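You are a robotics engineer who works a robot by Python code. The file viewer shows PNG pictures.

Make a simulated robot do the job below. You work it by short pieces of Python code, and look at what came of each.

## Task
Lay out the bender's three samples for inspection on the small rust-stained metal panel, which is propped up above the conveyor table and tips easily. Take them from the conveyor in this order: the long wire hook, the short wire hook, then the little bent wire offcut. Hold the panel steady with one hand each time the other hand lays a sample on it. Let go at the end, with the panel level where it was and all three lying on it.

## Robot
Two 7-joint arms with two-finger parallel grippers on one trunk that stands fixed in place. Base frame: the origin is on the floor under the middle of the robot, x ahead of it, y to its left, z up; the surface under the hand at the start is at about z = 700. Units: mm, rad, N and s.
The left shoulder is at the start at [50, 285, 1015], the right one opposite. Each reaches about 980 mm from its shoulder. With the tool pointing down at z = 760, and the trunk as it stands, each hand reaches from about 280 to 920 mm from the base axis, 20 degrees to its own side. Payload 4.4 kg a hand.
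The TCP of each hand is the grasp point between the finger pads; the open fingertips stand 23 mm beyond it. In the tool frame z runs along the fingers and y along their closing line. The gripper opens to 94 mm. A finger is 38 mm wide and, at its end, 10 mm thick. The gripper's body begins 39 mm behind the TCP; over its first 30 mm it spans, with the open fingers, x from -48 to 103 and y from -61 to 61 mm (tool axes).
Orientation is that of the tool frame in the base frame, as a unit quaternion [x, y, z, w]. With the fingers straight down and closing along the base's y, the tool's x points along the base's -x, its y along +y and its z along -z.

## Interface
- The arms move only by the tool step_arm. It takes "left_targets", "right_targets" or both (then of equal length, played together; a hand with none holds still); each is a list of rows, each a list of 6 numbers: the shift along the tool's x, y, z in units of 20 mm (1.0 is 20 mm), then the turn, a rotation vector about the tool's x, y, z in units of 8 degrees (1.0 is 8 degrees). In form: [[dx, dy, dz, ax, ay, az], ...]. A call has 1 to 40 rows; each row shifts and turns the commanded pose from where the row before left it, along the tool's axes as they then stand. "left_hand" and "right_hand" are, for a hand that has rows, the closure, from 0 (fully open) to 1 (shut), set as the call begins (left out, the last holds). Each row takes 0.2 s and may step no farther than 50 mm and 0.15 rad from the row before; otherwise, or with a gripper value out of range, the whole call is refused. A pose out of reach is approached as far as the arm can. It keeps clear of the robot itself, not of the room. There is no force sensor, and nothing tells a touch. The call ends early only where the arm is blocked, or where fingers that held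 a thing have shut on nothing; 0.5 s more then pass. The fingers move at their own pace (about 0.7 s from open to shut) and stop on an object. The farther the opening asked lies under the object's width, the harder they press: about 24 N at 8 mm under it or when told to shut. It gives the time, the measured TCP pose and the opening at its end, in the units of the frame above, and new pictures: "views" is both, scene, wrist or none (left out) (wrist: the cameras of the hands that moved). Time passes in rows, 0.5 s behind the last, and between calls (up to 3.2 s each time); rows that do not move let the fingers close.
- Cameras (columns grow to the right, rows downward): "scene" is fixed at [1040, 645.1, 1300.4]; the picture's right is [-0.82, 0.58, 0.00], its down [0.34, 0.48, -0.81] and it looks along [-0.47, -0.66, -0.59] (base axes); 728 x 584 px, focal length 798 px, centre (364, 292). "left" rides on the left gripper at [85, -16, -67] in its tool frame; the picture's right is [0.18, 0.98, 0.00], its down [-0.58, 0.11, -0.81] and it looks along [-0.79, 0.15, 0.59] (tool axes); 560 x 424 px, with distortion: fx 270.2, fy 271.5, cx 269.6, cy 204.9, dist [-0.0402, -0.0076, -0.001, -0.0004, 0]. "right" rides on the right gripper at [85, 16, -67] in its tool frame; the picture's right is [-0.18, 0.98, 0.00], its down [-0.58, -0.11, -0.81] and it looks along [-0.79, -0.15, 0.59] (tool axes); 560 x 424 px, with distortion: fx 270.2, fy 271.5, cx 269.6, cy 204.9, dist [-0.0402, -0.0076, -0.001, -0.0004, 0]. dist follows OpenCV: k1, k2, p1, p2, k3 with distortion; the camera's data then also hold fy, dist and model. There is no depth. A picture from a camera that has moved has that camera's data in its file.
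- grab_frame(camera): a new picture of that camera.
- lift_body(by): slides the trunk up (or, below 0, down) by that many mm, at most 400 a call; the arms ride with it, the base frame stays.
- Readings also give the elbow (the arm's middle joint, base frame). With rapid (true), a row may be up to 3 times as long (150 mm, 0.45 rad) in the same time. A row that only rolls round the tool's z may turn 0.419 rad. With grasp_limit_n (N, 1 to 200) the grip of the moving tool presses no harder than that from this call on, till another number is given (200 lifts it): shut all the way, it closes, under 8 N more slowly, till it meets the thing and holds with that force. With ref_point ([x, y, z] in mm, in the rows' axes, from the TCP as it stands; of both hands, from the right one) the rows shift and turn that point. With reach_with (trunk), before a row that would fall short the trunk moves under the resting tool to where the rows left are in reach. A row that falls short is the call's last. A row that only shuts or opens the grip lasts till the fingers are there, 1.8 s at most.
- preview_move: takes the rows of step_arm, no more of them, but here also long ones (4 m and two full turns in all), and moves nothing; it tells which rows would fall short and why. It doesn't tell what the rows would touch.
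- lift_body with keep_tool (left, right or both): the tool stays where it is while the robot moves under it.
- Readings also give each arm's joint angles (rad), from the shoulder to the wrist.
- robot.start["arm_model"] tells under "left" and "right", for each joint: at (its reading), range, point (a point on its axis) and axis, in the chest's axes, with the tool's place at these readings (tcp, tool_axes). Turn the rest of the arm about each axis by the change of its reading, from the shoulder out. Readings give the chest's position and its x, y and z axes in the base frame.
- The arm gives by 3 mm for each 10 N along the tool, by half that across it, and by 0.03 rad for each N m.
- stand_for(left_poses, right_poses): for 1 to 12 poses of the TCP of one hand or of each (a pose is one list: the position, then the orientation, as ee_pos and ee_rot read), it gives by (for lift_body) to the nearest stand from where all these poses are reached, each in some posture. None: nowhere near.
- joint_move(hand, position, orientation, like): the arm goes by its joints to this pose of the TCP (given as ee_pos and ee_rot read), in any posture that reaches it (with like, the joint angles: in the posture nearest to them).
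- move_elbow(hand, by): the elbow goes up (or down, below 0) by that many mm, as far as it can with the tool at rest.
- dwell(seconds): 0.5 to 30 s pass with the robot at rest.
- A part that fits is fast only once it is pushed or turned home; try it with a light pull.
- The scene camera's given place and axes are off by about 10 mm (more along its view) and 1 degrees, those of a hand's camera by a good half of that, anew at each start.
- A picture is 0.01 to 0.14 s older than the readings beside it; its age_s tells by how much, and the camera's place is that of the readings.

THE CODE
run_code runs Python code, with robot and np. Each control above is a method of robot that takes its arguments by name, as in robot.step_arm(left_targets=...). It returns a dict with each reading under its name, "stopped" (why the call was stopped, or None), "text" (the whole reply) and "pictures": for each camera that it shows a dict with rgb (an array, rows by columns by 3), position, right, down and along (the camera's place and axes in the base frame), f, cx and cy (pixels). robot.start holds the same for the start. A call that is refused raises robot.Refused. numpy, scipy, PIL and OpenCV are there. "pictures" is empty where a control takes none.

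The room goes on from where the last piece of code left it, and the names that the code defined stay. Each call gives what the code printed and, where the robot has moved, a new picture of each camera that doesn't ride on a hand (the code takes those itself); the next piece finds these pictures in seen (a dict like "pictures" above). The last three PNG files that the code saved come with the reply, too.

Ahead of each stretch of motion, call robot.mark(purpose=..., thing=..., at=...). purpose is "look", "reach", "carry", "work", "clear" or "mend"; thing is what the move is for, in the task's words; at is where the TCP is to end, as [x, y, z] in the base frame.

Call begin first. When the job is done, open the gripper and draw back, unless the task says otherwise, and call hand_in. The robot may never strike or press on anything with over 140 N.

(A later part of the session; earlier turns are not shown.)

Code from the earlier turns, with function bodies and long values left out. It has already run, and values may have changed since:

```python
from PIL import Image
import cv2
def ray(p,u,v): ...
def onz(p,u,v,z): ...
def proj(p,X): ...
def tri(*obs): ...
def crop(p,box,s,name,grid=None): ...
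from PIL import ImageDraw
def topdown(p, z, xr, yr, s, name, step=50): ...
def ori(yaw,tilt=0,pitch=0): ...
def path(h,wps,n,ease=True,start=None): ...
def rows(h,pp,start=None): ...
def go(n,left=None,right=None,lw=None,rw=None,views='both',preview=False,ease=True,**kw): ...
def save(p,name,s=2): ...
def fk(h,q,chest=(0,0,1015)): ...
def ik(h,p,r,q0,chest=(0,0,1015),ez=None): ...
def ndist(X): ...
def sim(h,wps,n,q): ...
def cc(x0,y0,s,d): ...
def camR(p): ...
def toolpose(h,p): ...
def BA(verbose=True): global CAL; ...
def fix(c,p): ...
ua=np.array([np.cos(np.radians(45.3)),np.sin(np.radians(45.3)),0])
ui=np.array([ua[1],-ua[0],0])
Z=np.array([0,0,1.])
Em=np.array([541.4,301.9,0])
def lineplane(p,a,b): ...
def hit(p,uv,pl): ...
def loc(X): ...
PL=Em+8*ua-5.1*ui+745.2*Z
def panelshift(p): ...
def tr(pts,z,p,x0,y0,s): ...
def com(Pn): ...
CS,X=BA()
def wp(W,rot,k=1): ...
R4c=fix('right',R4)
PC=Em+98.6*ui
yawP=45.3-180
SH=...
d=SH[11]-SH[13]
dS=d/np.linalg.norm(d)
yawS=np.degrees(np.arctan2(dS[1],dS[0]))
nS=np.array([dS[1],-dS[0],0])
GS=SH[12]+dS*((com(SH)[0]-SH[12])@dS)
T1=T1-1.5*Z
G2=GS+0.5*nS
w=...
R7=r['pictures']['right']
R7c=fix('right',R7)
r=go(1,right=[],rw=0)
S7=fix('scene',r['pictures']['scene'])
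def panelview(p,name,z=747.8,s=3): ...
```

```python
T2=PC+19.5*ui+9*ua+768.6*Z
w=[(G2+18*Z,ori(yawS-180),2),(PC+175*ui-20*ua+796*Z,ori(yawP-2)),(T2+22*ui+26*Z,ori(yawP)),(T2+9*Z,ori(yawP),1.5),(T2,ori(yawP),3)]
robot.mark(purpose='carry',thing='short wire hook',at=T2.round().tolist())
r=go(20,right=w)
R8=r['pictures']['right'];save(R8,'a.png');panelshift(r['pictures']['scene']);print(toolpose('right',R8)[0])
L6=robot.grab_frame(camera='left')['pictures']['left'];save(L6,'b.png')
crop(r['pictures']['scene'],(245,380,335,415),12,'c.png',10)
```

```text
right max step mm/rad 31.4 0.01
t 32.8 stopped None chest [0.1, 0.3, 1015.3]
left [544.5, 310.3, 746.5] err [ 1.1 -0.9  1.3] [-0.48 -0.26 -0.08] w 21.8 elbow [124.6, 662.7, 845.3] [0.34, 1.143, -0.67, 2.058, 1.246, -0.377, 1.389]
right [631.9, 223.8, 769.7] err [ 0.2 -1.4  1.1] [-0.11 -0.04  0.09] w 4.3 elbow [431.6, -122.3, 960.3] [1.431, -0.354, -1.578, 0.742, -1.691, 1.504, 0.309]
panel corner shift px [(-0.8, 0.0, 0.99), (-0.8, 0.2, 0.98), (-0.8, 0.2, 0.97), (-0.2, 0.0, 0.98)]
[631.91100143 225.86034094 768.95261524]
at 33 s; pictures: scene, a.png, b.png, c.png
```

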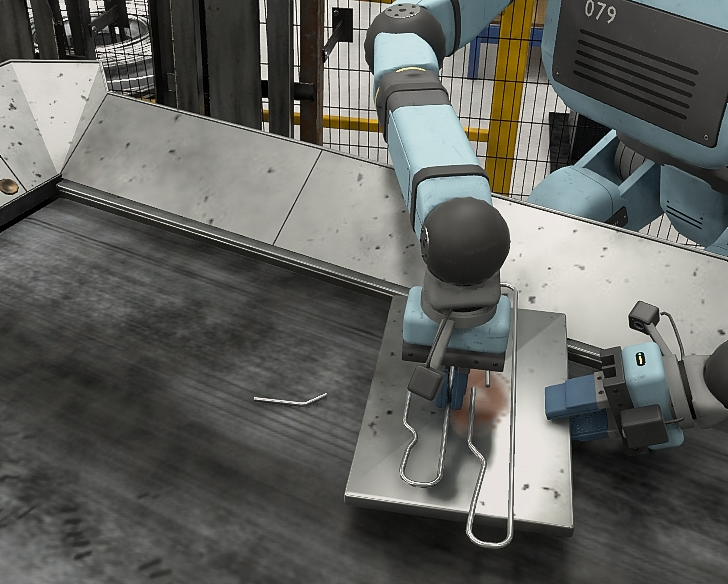

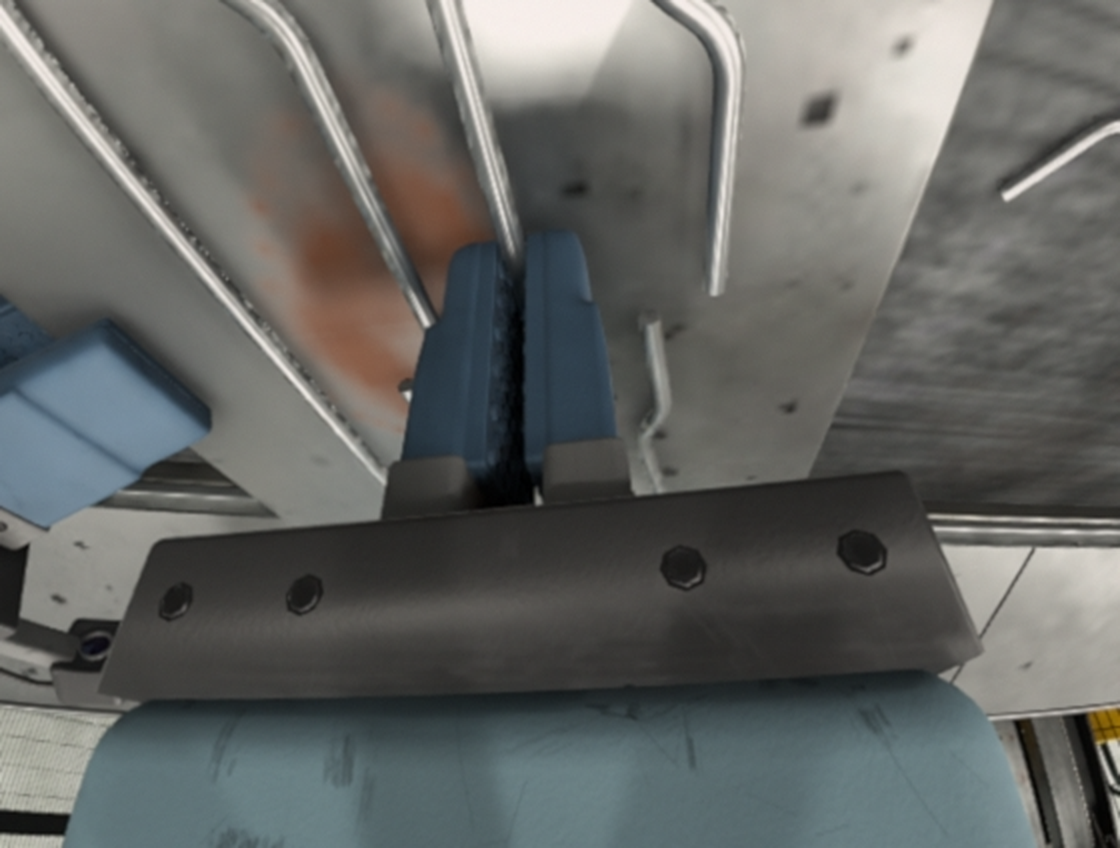

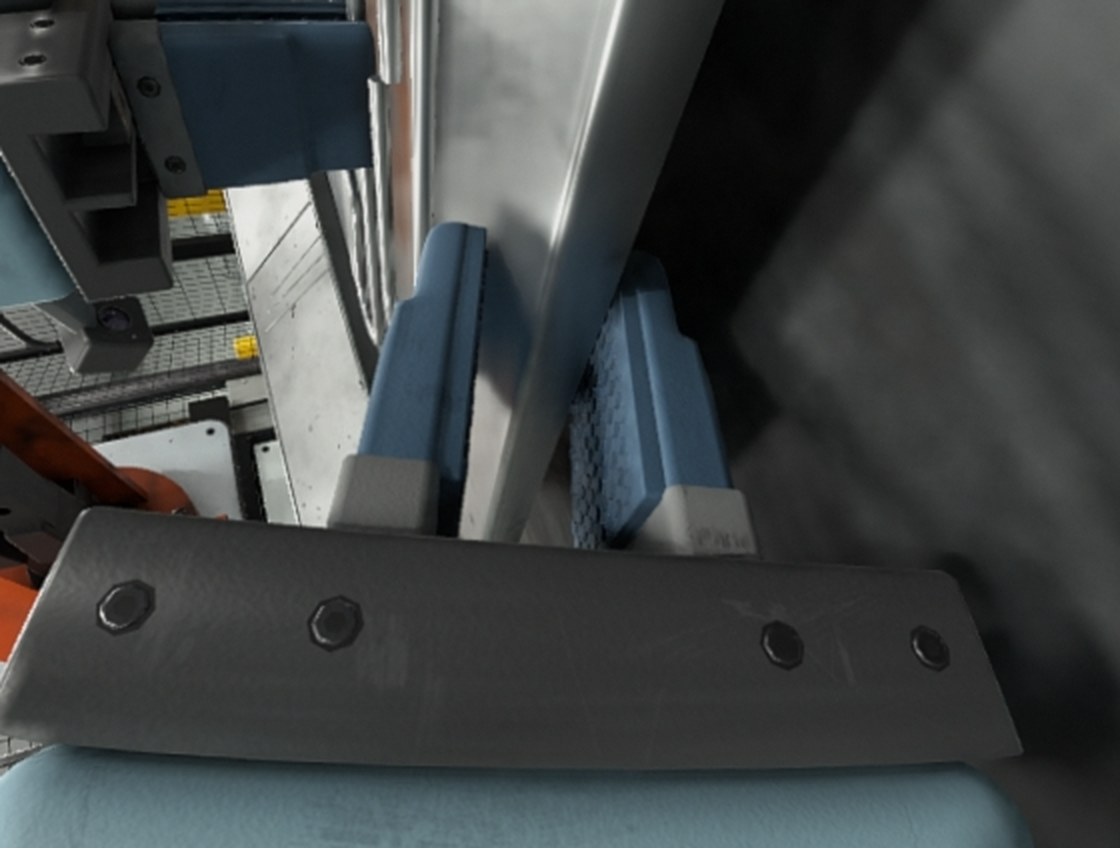

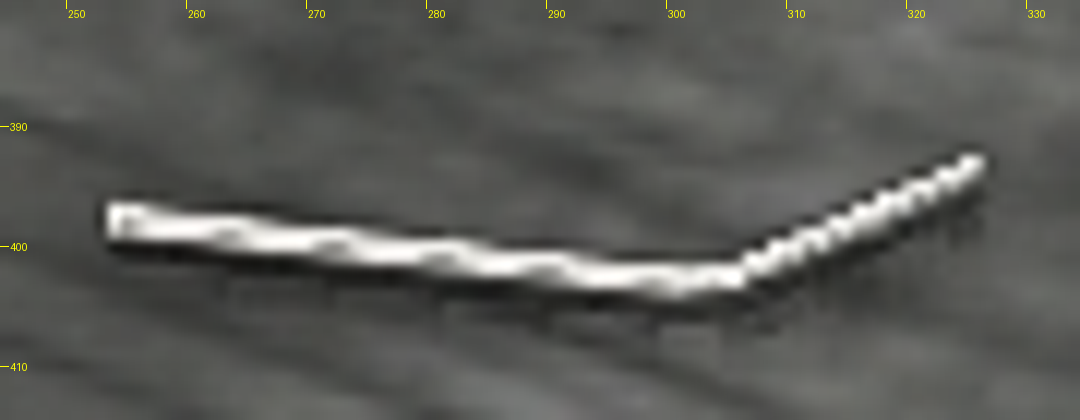

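```python
OF=tr([(108,221),(725,281),(982,161)],702,CS['S'],245,380,12)
R8c=fix('right',R8);print(OF.round(1),onz(R8c,502,97,702).round(1),onz(R7c,9,90,702).round(1),onz(R4c,39,47.5,702).round(1),onz(R4c,41,0,702).round(1))
dO=OF[0]-OF[1];dO/=np.linalg.norm(dO);yawO=np.degrees(np.arctan2(dO[1],dO[0]))
G3=OF[0]-30*dO;G3[2]=722.8;print(G3,yawO)
robot.mark(purpose='clear',thing='short wire hook',at=(T2+20*Z).round().tolist())
r=go(1,right=[],rw=14)
w=[(T2+18*Z,ori(yawP),2),(T2+40*ui+33*Z,ori(yawP+22)),(G3-18*ui+62*Z,ori(yawO-8)),(G3+22*Z,ori(yawO),1.2),(G3,ori(yawO),2.2)]
go(20,right=w,preview=True)
save(r['pictures']['right'],'a.png')
```

```text
[[775.3  75.3 702. ]
 [733.9 113.2 702. ]
 [706.9 113.4 702. ]] [708.7 116.2 702. ] [774.6  73.4 702. ] [705.2 112.9 702. ] [732.2 111.8 702. ]
[753.19881939  95.56995561 722.8       ] -42.447816547803164
right max step mm/rad 0.0 0.0
t 33.6 stopped None chest [0.1, 0.3, 1015.2]
left [544.5, 310.3, 746.5] err [ 1.1 -0.9  1.3] [-0.48 -0.26 -0.08] w 21.8 elbow [124.6, 662.7, 845.3] [0.34, 1.143, -0.67, 2.058, 1.244, -0.377, 1.389]
right [631.8, 223.8, 769.7] err [ 0.1 -1.4  1.1] [-0.04  0.11  0.09] w 14.2 elbow [431.6, -122.3, 960.3] [1.431, -0.354, -1.578, 0.742, -1.689, 1.504, 0.309]
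right max step mm/rad 22.3 0.142
every row is in reach
at 34 s; pictures: scene, a.png
```

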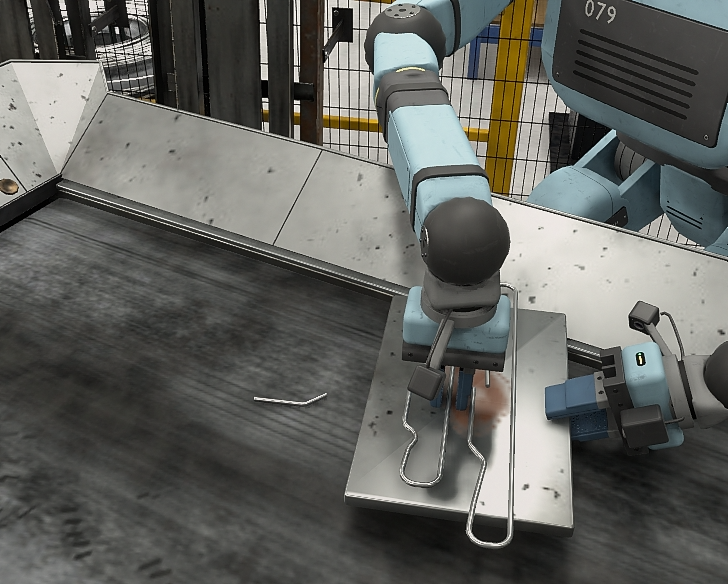

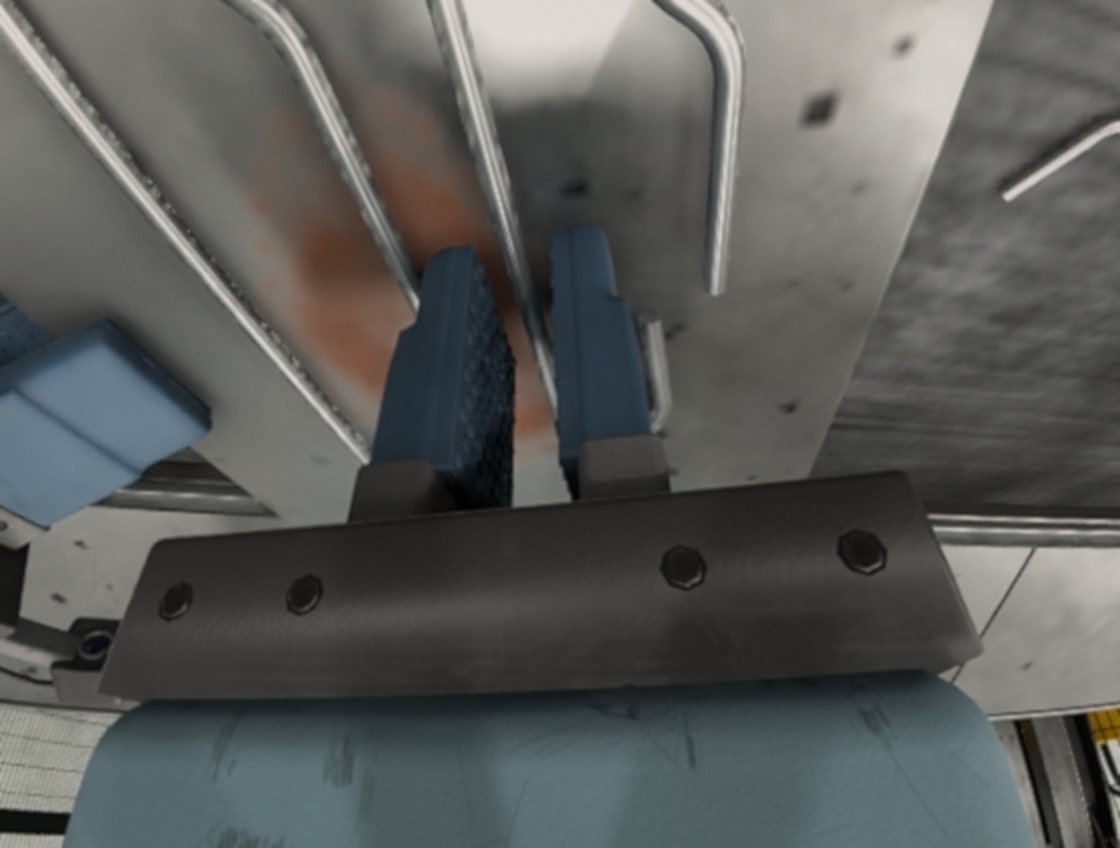

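```python
robot.mark(purpose='reach',thing='little bent wire offcut',at=G3.round().tolist())
r=go(20,right=w)
R9=r['pictures']['right'];save(R9,'a.png');panelshift(r['pictures']['scene']);print(toolpose('right',R9)[0])
panelview(fix('scene',r['pictures']['scene']),'b.png')
```

```text
right max step mm/rad 22.3 0.142
t 37.9 stopped None chest [0.2, 0.4, 1015.2]
left [544.5, 310.3, 746.5] err [ 1.1 -0.9  1.3] [-0.48 -0.26 -0.08] w 21.8 elbow [124.6, 662.7, 845.3] [0.34, 1.143, -0.67, 2.058, 1.244, -0.377, 1.389]
right [752.7, 95.8, 722.8] err [-0.5  0.2  0. ] [ 0.21 -0.08  0.1 ] w 14.3 elbow [445.6, -152.3, 944.6] [1.396, -0.278, -1.606, 0.435, -1.653, 1.422, -1.681]
panel corner shift px [(-0.8, 0.0, 0.99), (-1.0, 0.4, 0.98), (-0.8, 0.2, 0.97), (0.0, 0.0, 0.95)]
[753.15754597  94.86214415 722.56429036]
at 38 s; pictures: scene, a.png, b.png
```

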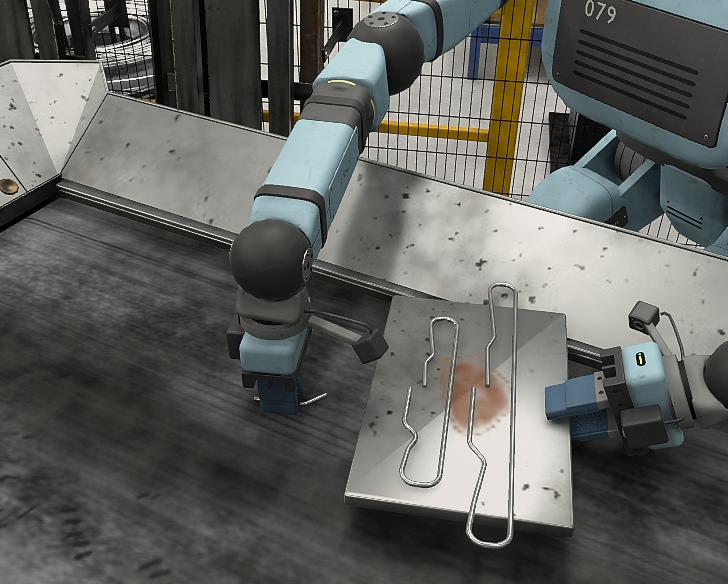

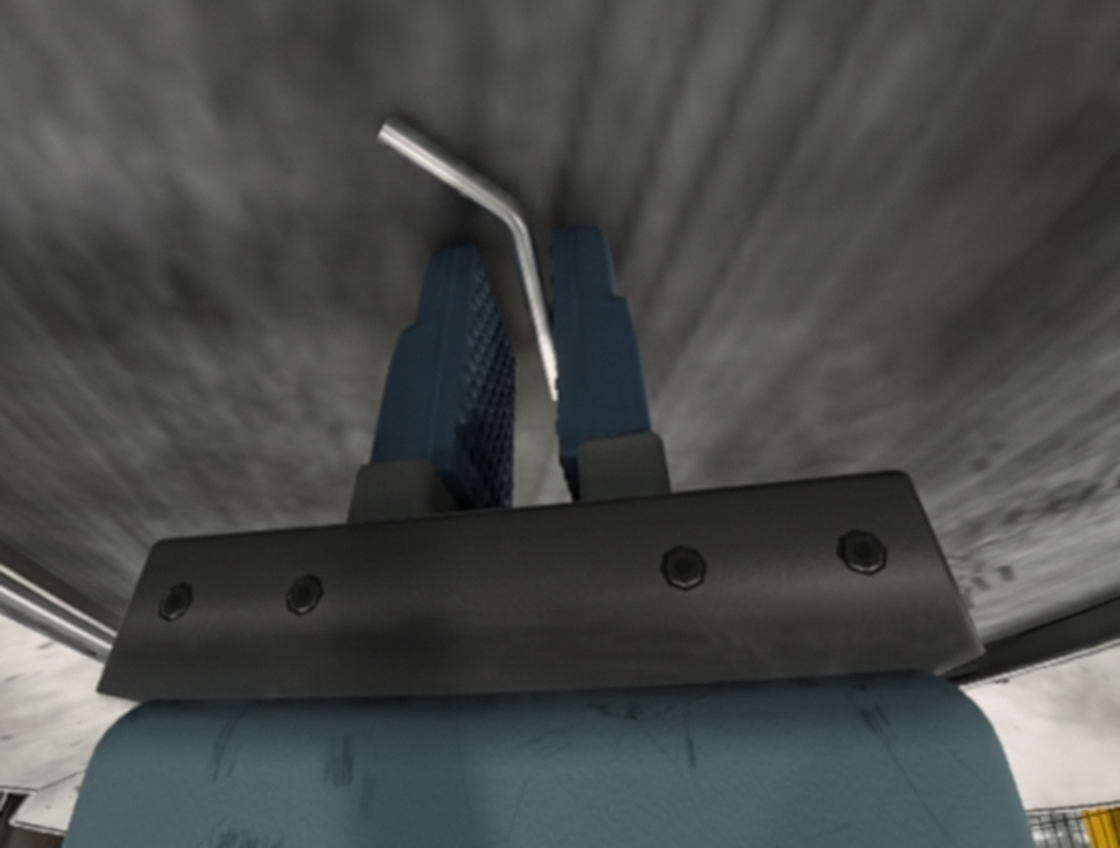

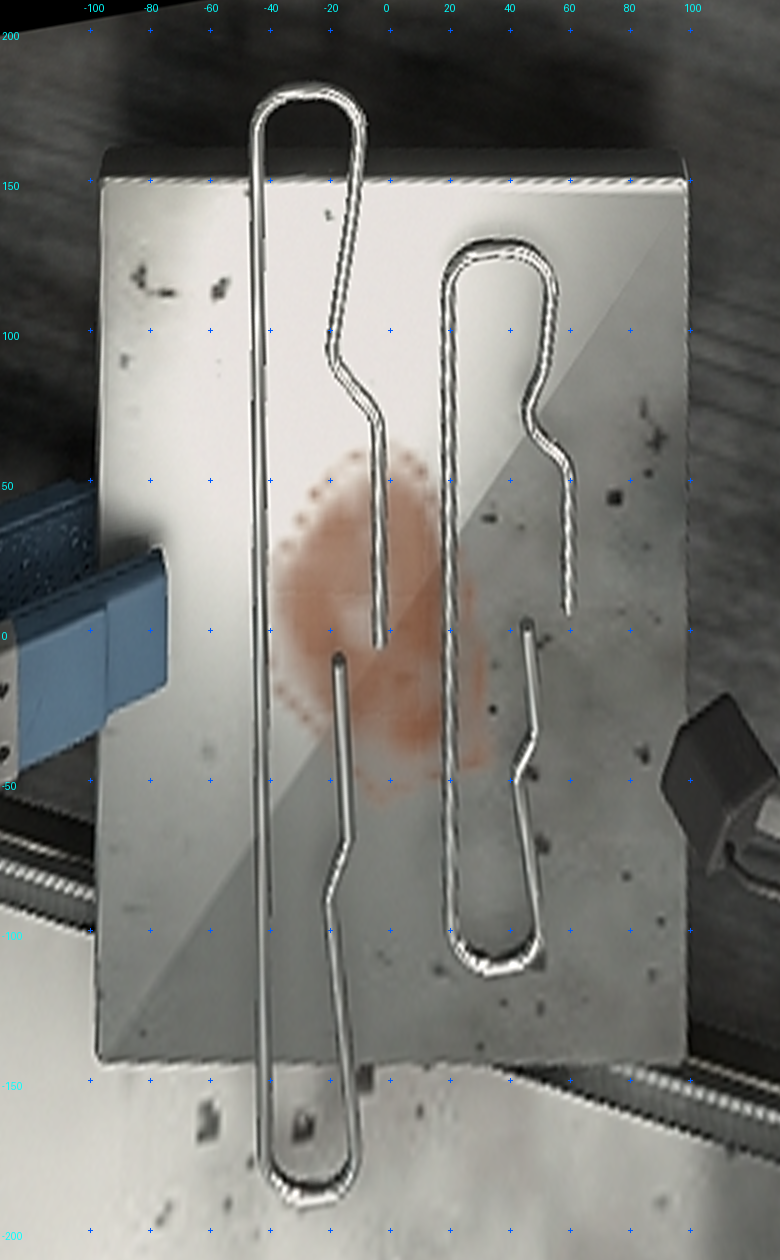

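```python
r=go(1,right=[],rw=0)
save(r['pictures']['right'],'a.png')
T3=PC+73*ui-60*ua+768.6*Z;yaw3=yawP-8
w=[(G3+30*Z,ori(yawO-3),1.4),(G3-22*ui-12*ua+70*Z,ori(yawO-35)),(T3+14*ui+4*ua+26*Z,ori(yaw3+6)),(T3+9*Z,ori(yaw3),1.3),(T3,ori(yaw3),3)]
go(22,right=w,preview=True)
```

```text
right max step mm/rad 0.0 0.0
t 38.7 stopped None chest [0.1, 0.3, 1015.2]
left [544.5, 310.3, 746.5] err [ 1.1 -0.9  1.3] [-0.48 -0.26 -0.08] w 21.8 elbow [124.6, 662.7, 845.3] [0.34, 1.143, -0.67, 2.058, 1.244, -0.377, 1.389]
right [752.4, 95.7, 722.7] err [-0.8  0.1 -0.1] [ 0.11 -0.04  0.1 ] w 4.0 elbow [445.6, -152.3, 944.6] [1.396, -0.278, -1.606, 0.435, -1.653, 1.422, -1.681]
right max step mm/rad 15.2 0.125
every row is in reach
at 39 s; pictures: scene, a.png
```

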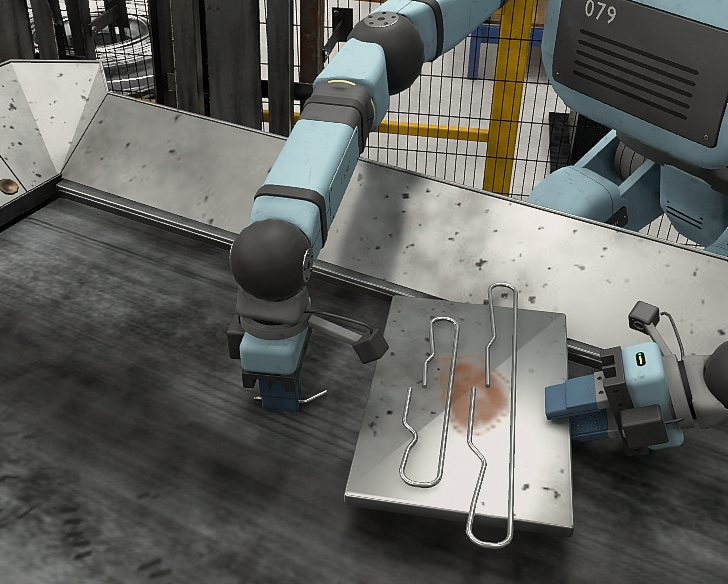

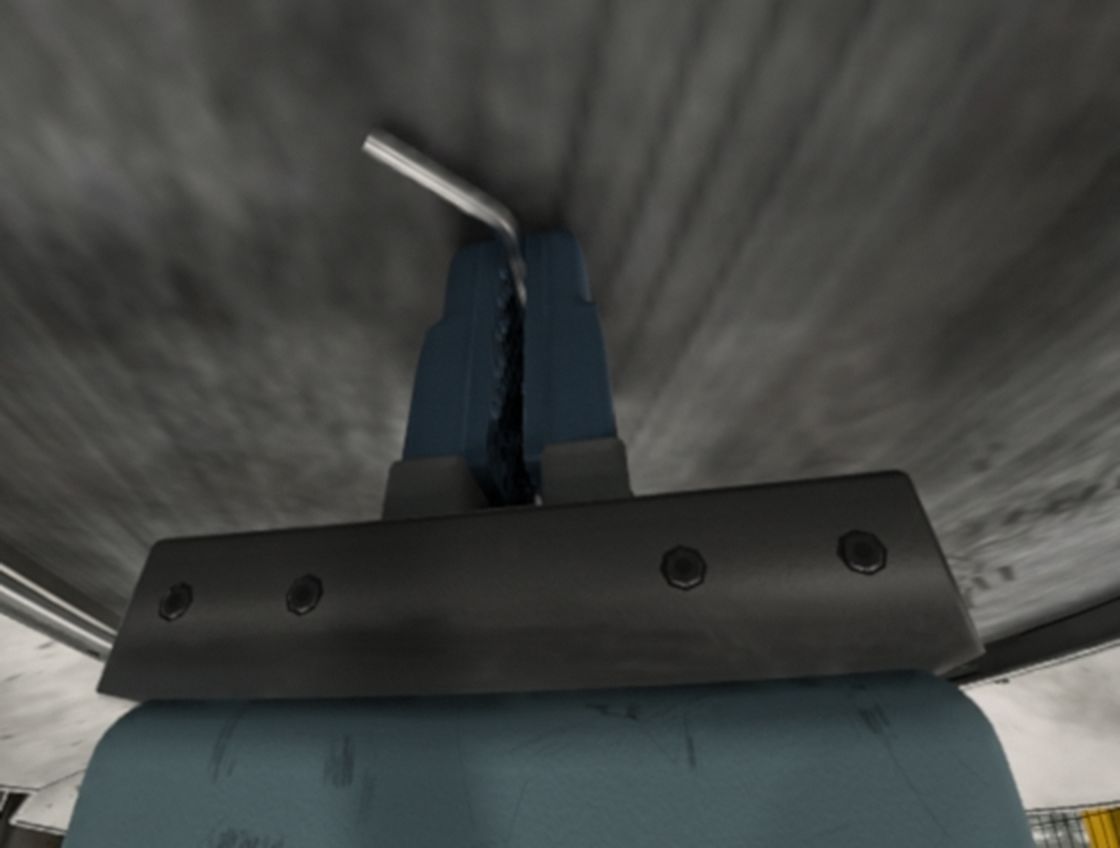

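```python
robot.mark(purpose='carry',thing='little bent wire offcut',at=T3.round().tolist())
r=go(21,right=w)
R10=r['pictures']['right'];save(R10,'a.png');panelshift(r['pictures']['scene']);print(toolpose('right',R10)[0])
```

```text
right max step mm/rad 15.6 0.131
t 43.2 stopped None chest [0.1, 0.2, 1014.9]
left [544.5, 310.3, 746.6] err [ 1.1 -0.9  1.4] [-0.48 -0.26 -0.08] w 21.8 elbow [124.6, 662.7, 845.3] [0.34, 1.143, -0.67, 2.058, 1.244, -0.377, 1.389]
right [622.3, 138.7, 768.9] err [1.1 0.2 0.3] [-0.07 -0.15  0.15] w 4.0 elbow [464.3, -226.2, 950.7] [1.422, -0.091, -1.566, 1.115, -1.712, 1.524, 0.557]
panel corner shift px [(-1.0, 0.0, 0.99), (-1.0, 0.0, 0.99), (-0.8, 0.2, 0.96), (-5.8, 12.8, 0.49)]
[621.25976222 139.54794698 768.5013856 ]
at 43 s; pictures: scene, a.png
```

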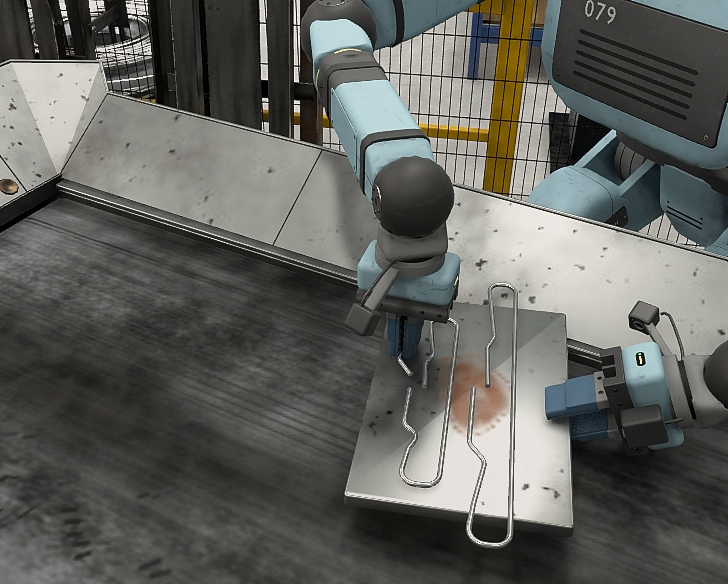

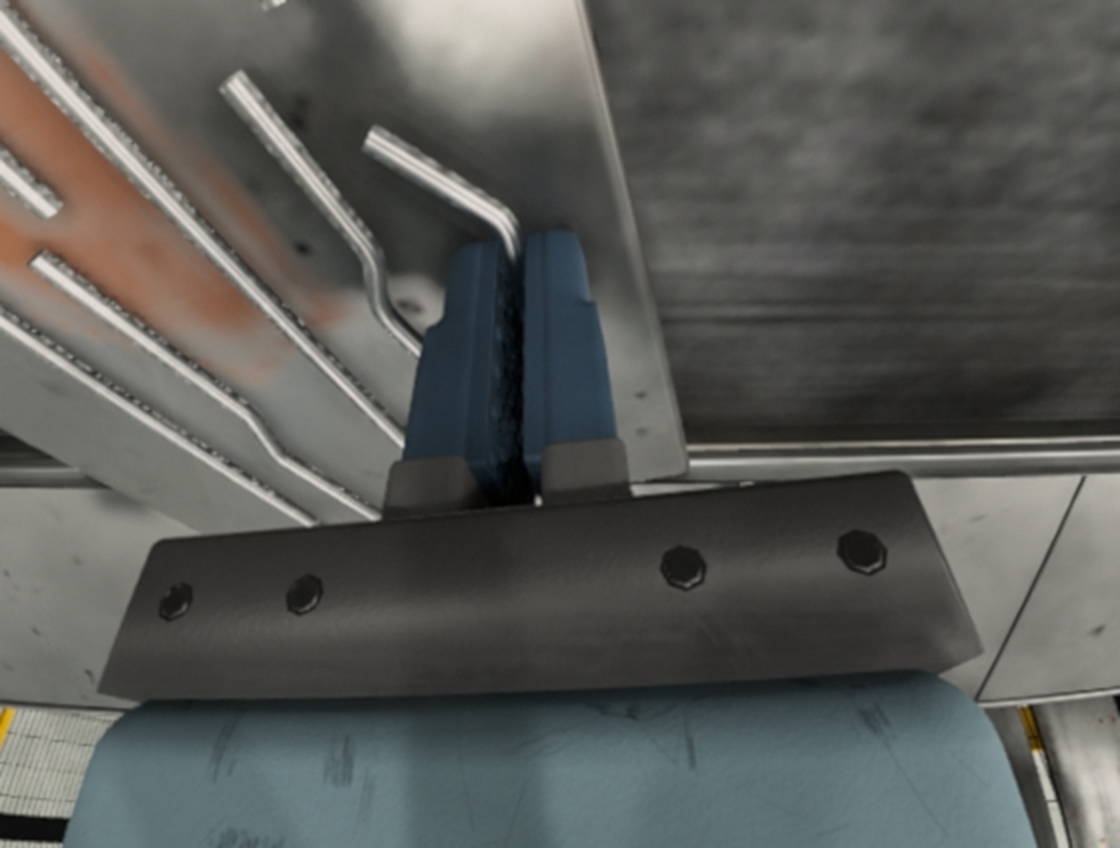

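```python
E3=T3+np.array([30,-130,130.])
robot.mark(purpose='clear',thing='little bent wire offcut',at=E3.round().tolist())
r=go(1,right=[],rw=14)
save(r['pictures']['right'],'a.png')
r=go(9,right=[(T3+25*Z,ori(yaw3),2),(E3,ori(yaw3))])
panelshift(r['pictures']['scene']);panelview(fix('scene',r['pictures']['scene']),'b.png')
```

```text
right max step mm/rad 0.0 0.0
t 44.0 stopped None chest [0.1, 0.3, 1014.8]
left [544.5, 310.3, 746.6] err [ 1.1 -0.9  1.4] [-0.34 -0.35  0.15] w 21.7 elbow [124.6, 662.7, 845.3] [0.34, 1.143, -0.668, 2.058, 1.244, -0.377, 1.391]
right [622.3, 138.7, 769.0] err [1.1 0.2 0.4] [-0.11 -0.04  0.15] w 13.9 elbow [464.3, -226.2, 950.7] [1.422, -0.091, -1.566, 1.114, -1.712, 1.524, 0.555]
right max step mm/rad 35.3 0.0
t 46.3 stopped None chest [0.3, 0.4, 1015.2]
left [544.4, 310.4, 746.5] err [ 1.  -0.8  1.3] [-0.39 -0.23 -0.05] w 21.7 elbow [124.6, 662.7, 845.3] [0.339, 1.143, -0.67, 2.058, 1.244, -0.377, 1.389]
right [649.7, 7.9, 898.3] err [-1.5 -0.6 -0.3] [-0.07 -0.15  0.15] w 14.0 elbow [467.7, -343.1, 1012.8] [1.56, 0.188, -1.445, 1.33, -1.611, 1.688, 0.487]
panel corner shift px [(-0.8, 0.0, 0.99), (-1.0, 0.4, 0.98), (-0.8, 0.4, 0.96), (0.0, 0.0, 0.99)]
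at 46 s; pictures: scene, a.png, b.png
```

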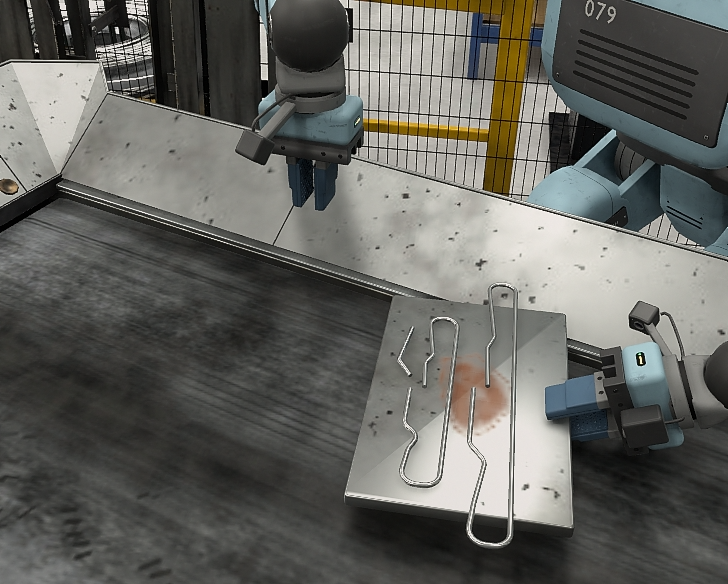

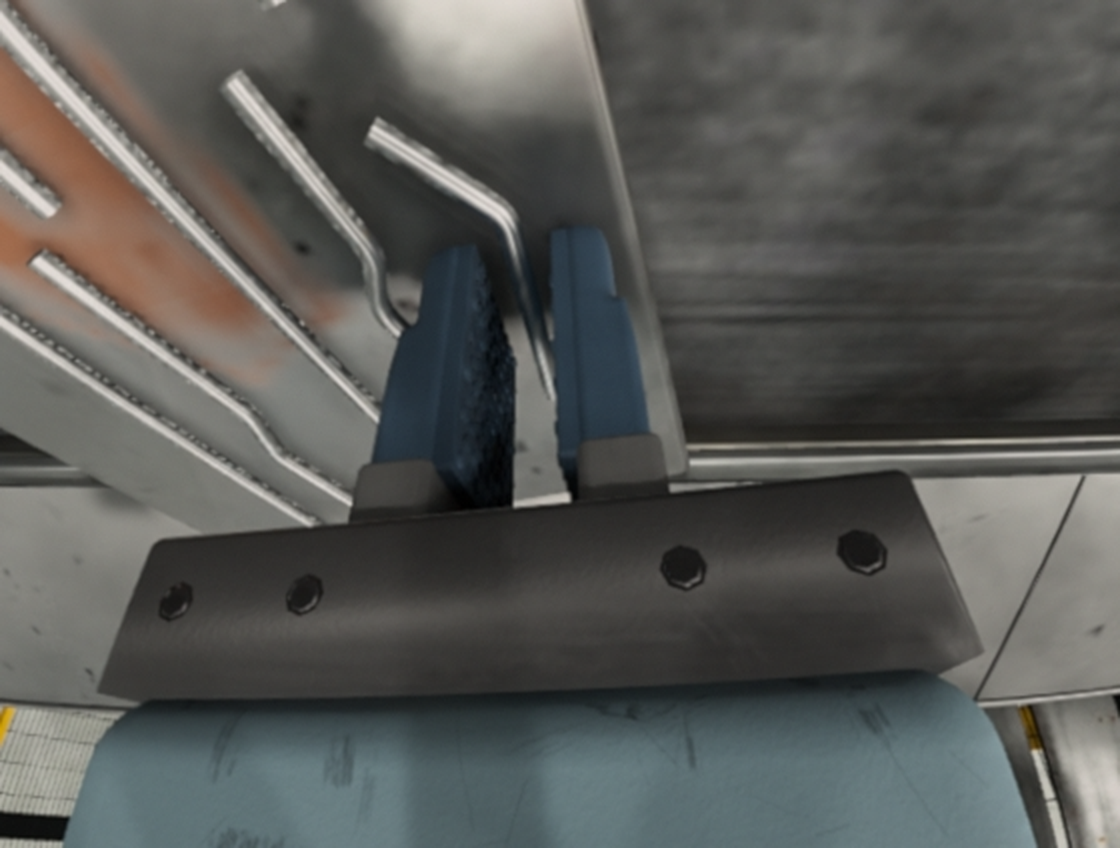

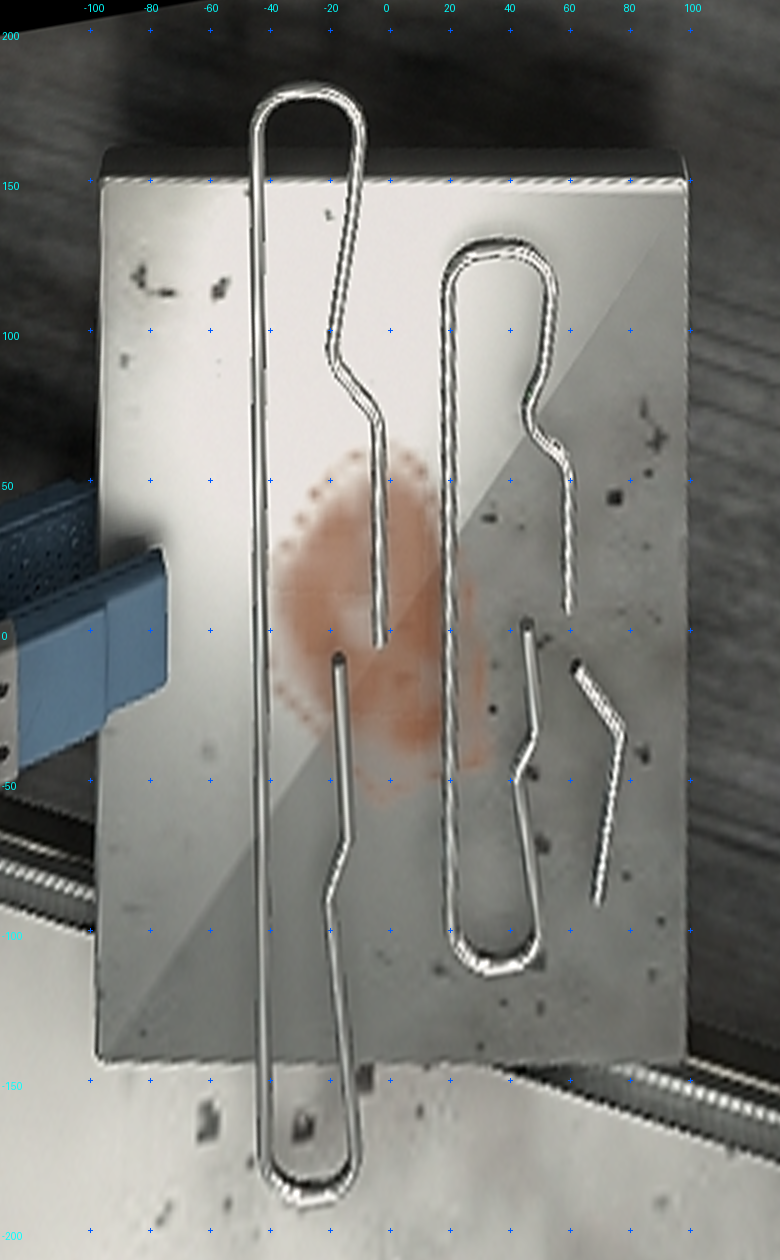

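```python
EL=Em+8*ua-85*ui+860*Z
robot.mark(purpose='clear',thing='rust-stained metal panel',at=EL.round().tolist())
r=go(1,left=[],lw=36)
save(r['pictures']['left'],'a.png');panelshift(r['pictures']['scene'])
w=[(PL-35*ui+2*Z,ori(45.3,65),2),(PL-58*ui+25*Z,ori(45.3,63),1.3),(EL,ori(45.3,52))]
go(11,left=w,preview=True)
```

```text
left max step mm/rad 0.0 0.0
t 46.8 stopped None chest [0.4, 0.4, 1015.1]
left [544.0, 310.4, 745.7] err [ 0.6 -0.8  0.5] [-0.09  0.14  0.07] w 35.9 elbow [124.6, 662.7, 845.3] [0.34, 1.143, -0.67, 2.059, 1.241, -0.386, 1.396]
right [649.8, 8.2, 898.2] err [-1.4 -0.3 -0.4] [-0.22 -0.07  0.15] w 14.0 elbow [467.7, -343.1, 1012.8] [1.56, 0.187, -1.445, 1.33, -1.611, 1.689, 0.487]
panel corner shift px [(-1.0, 0.0, 0.99), (-1.0, 0.4, 0.98), (-0.8, 0.4, 0.96), (0.0, 0.0, 0.99)]
left max step mm/rad 21.3 0.05
every row is in reach
at 47 s; pictures: scene, a.png
```

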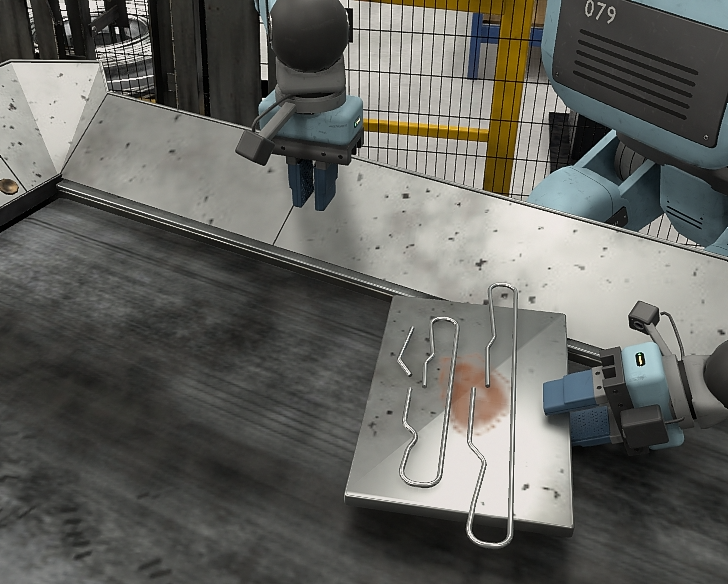

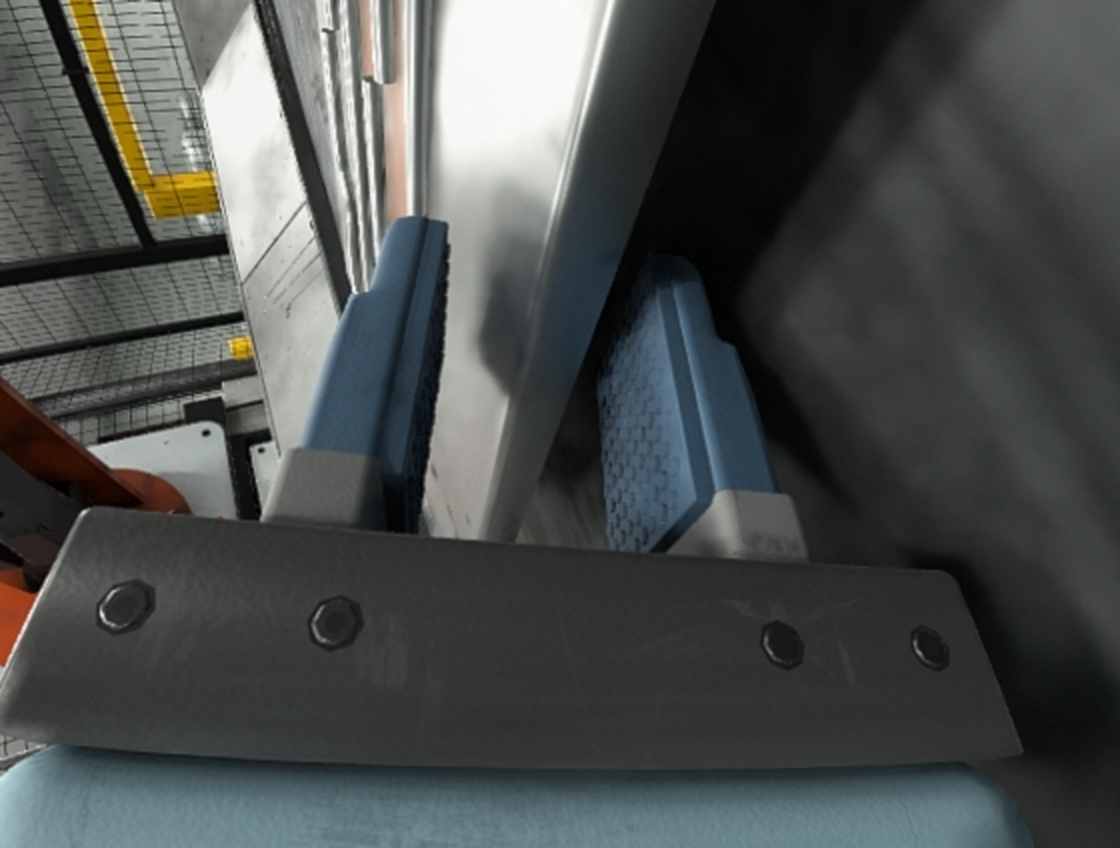

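```python
r=go(7,left=[(PL-35*ui+2*Z,ori(45.3,65),2),(PL-65*ui+45*Z,ori(45.3,61),1.2)],views='none')
r=go(6,left=[(EL,ori(45.3,50))],right=[],lw=94,rw=94)
Sf=robot.grab_frame(camera='scene')['pictures']['scene'];panelshift(Sf);panelview(fix('scene',Sf),'b.png');save(r['pictures']['left'],'a.png')
```

```text
left max step mm/rad 19.1 0.026
t 48.6 stopped None chest [0.4, 0.3, 1015.1]
left [497.0, 356.9, 792.1] err [-0.2  0.   1.9] [0.14 0.25 0.24] w 35.9 elbow [88.8, 698.1, 945.5] [0.286, 1.417, -0.62, 2.187, 1.424, -0.337, 1.381]
right [649.7, 8.2, 898.1] err [-1.5 -0.3 -0.5] [-0.22 -0.07  0.15] w 14.0 elbow [467.7, -343.1, 1012.8] [1.56, 0.187, -1.445, 1.33, -1.611, 1.689, 0.487]
left max step mm/rad 15.3 0.041
right max step mm/rad 0.0 0.0
t 50.2 stopped None chest [0.3, 0.3, 1015.2]
left [485.6, 366.8, 860.5] err [-1.  -0.6  0.5] [ 0.12 -0.2  -0.16] w 93.4 elbow [87.7, 702.7, 978.9] [0.421, 1.491, -0.529, 2.253, 1.518, -0.663, 1.473]
right [649.7, 8.2, 898.2] err [-1.5 -0.3 -0.4] [-0.07 -0.15  0.15] w 93.9 elbow [467.7, -343.1, 1012.8] [1.56, 0.187, -1.445, 1.33, -1.611, 1.689, 0.487]
panel corner shift px [(-1.0, 0.0, 0.99), (-1.0, 0.4, 0.98), (-0.8, 0.4, 0.96), (0.0, 0.0, 0.99)]
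at 50 s; pictures: scene, b.png, a.png
```

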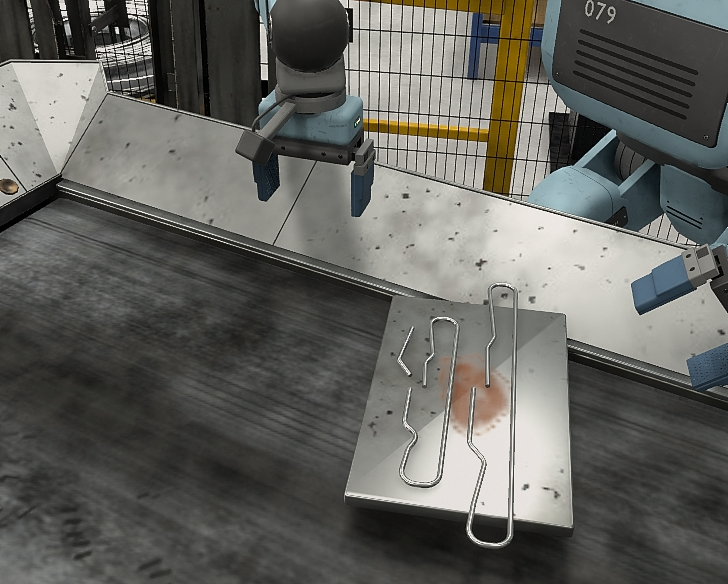

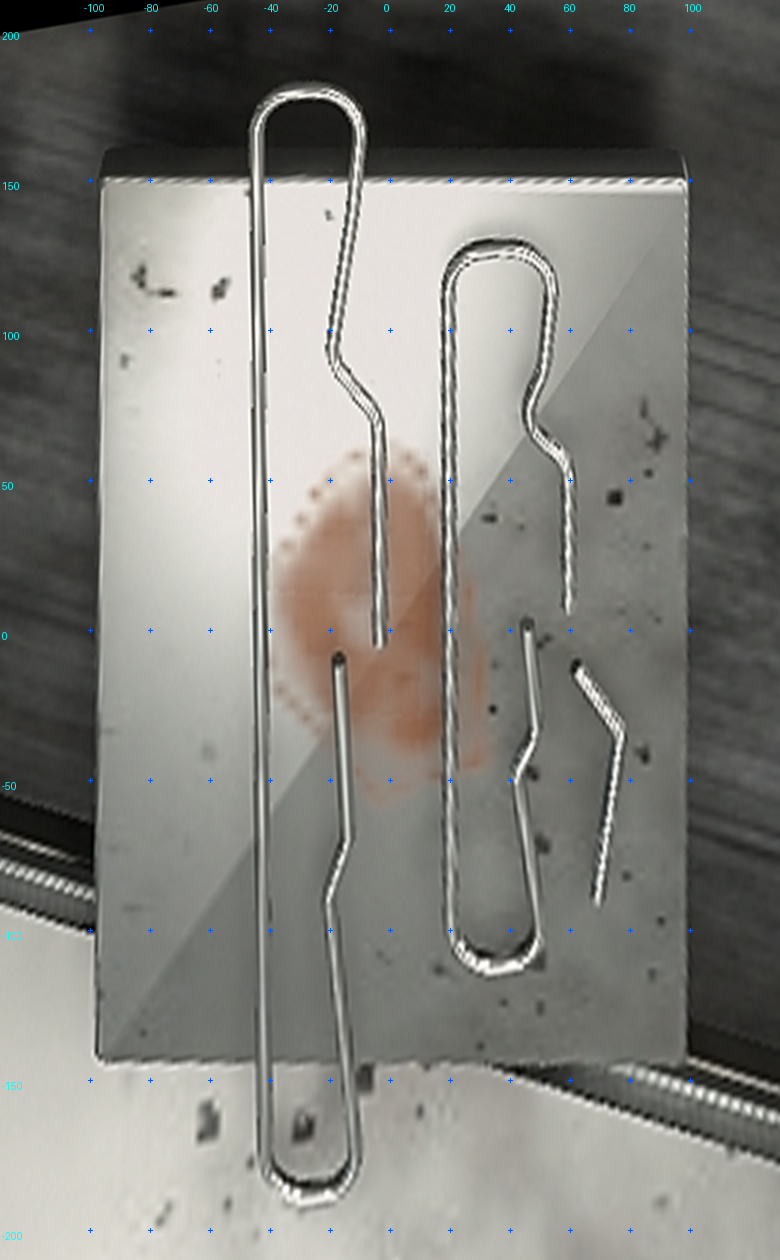

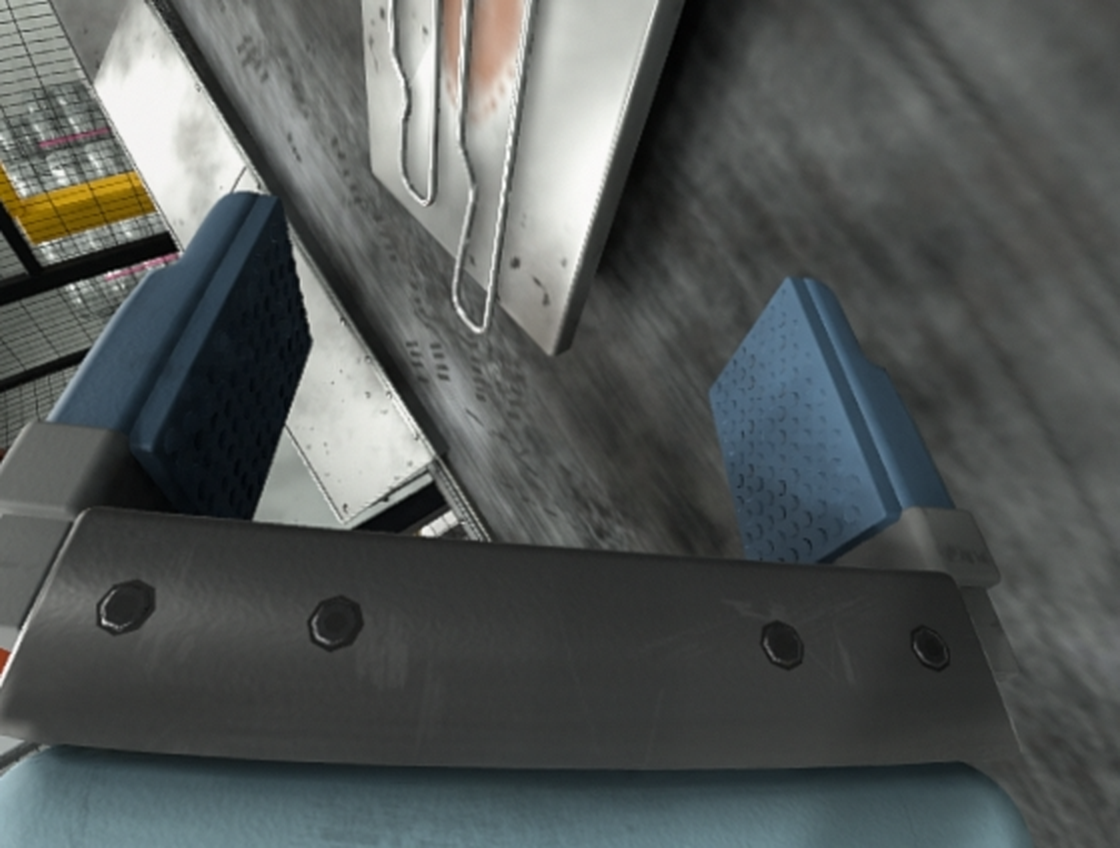

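Request:
hand_in()

```text
Handed in.
```

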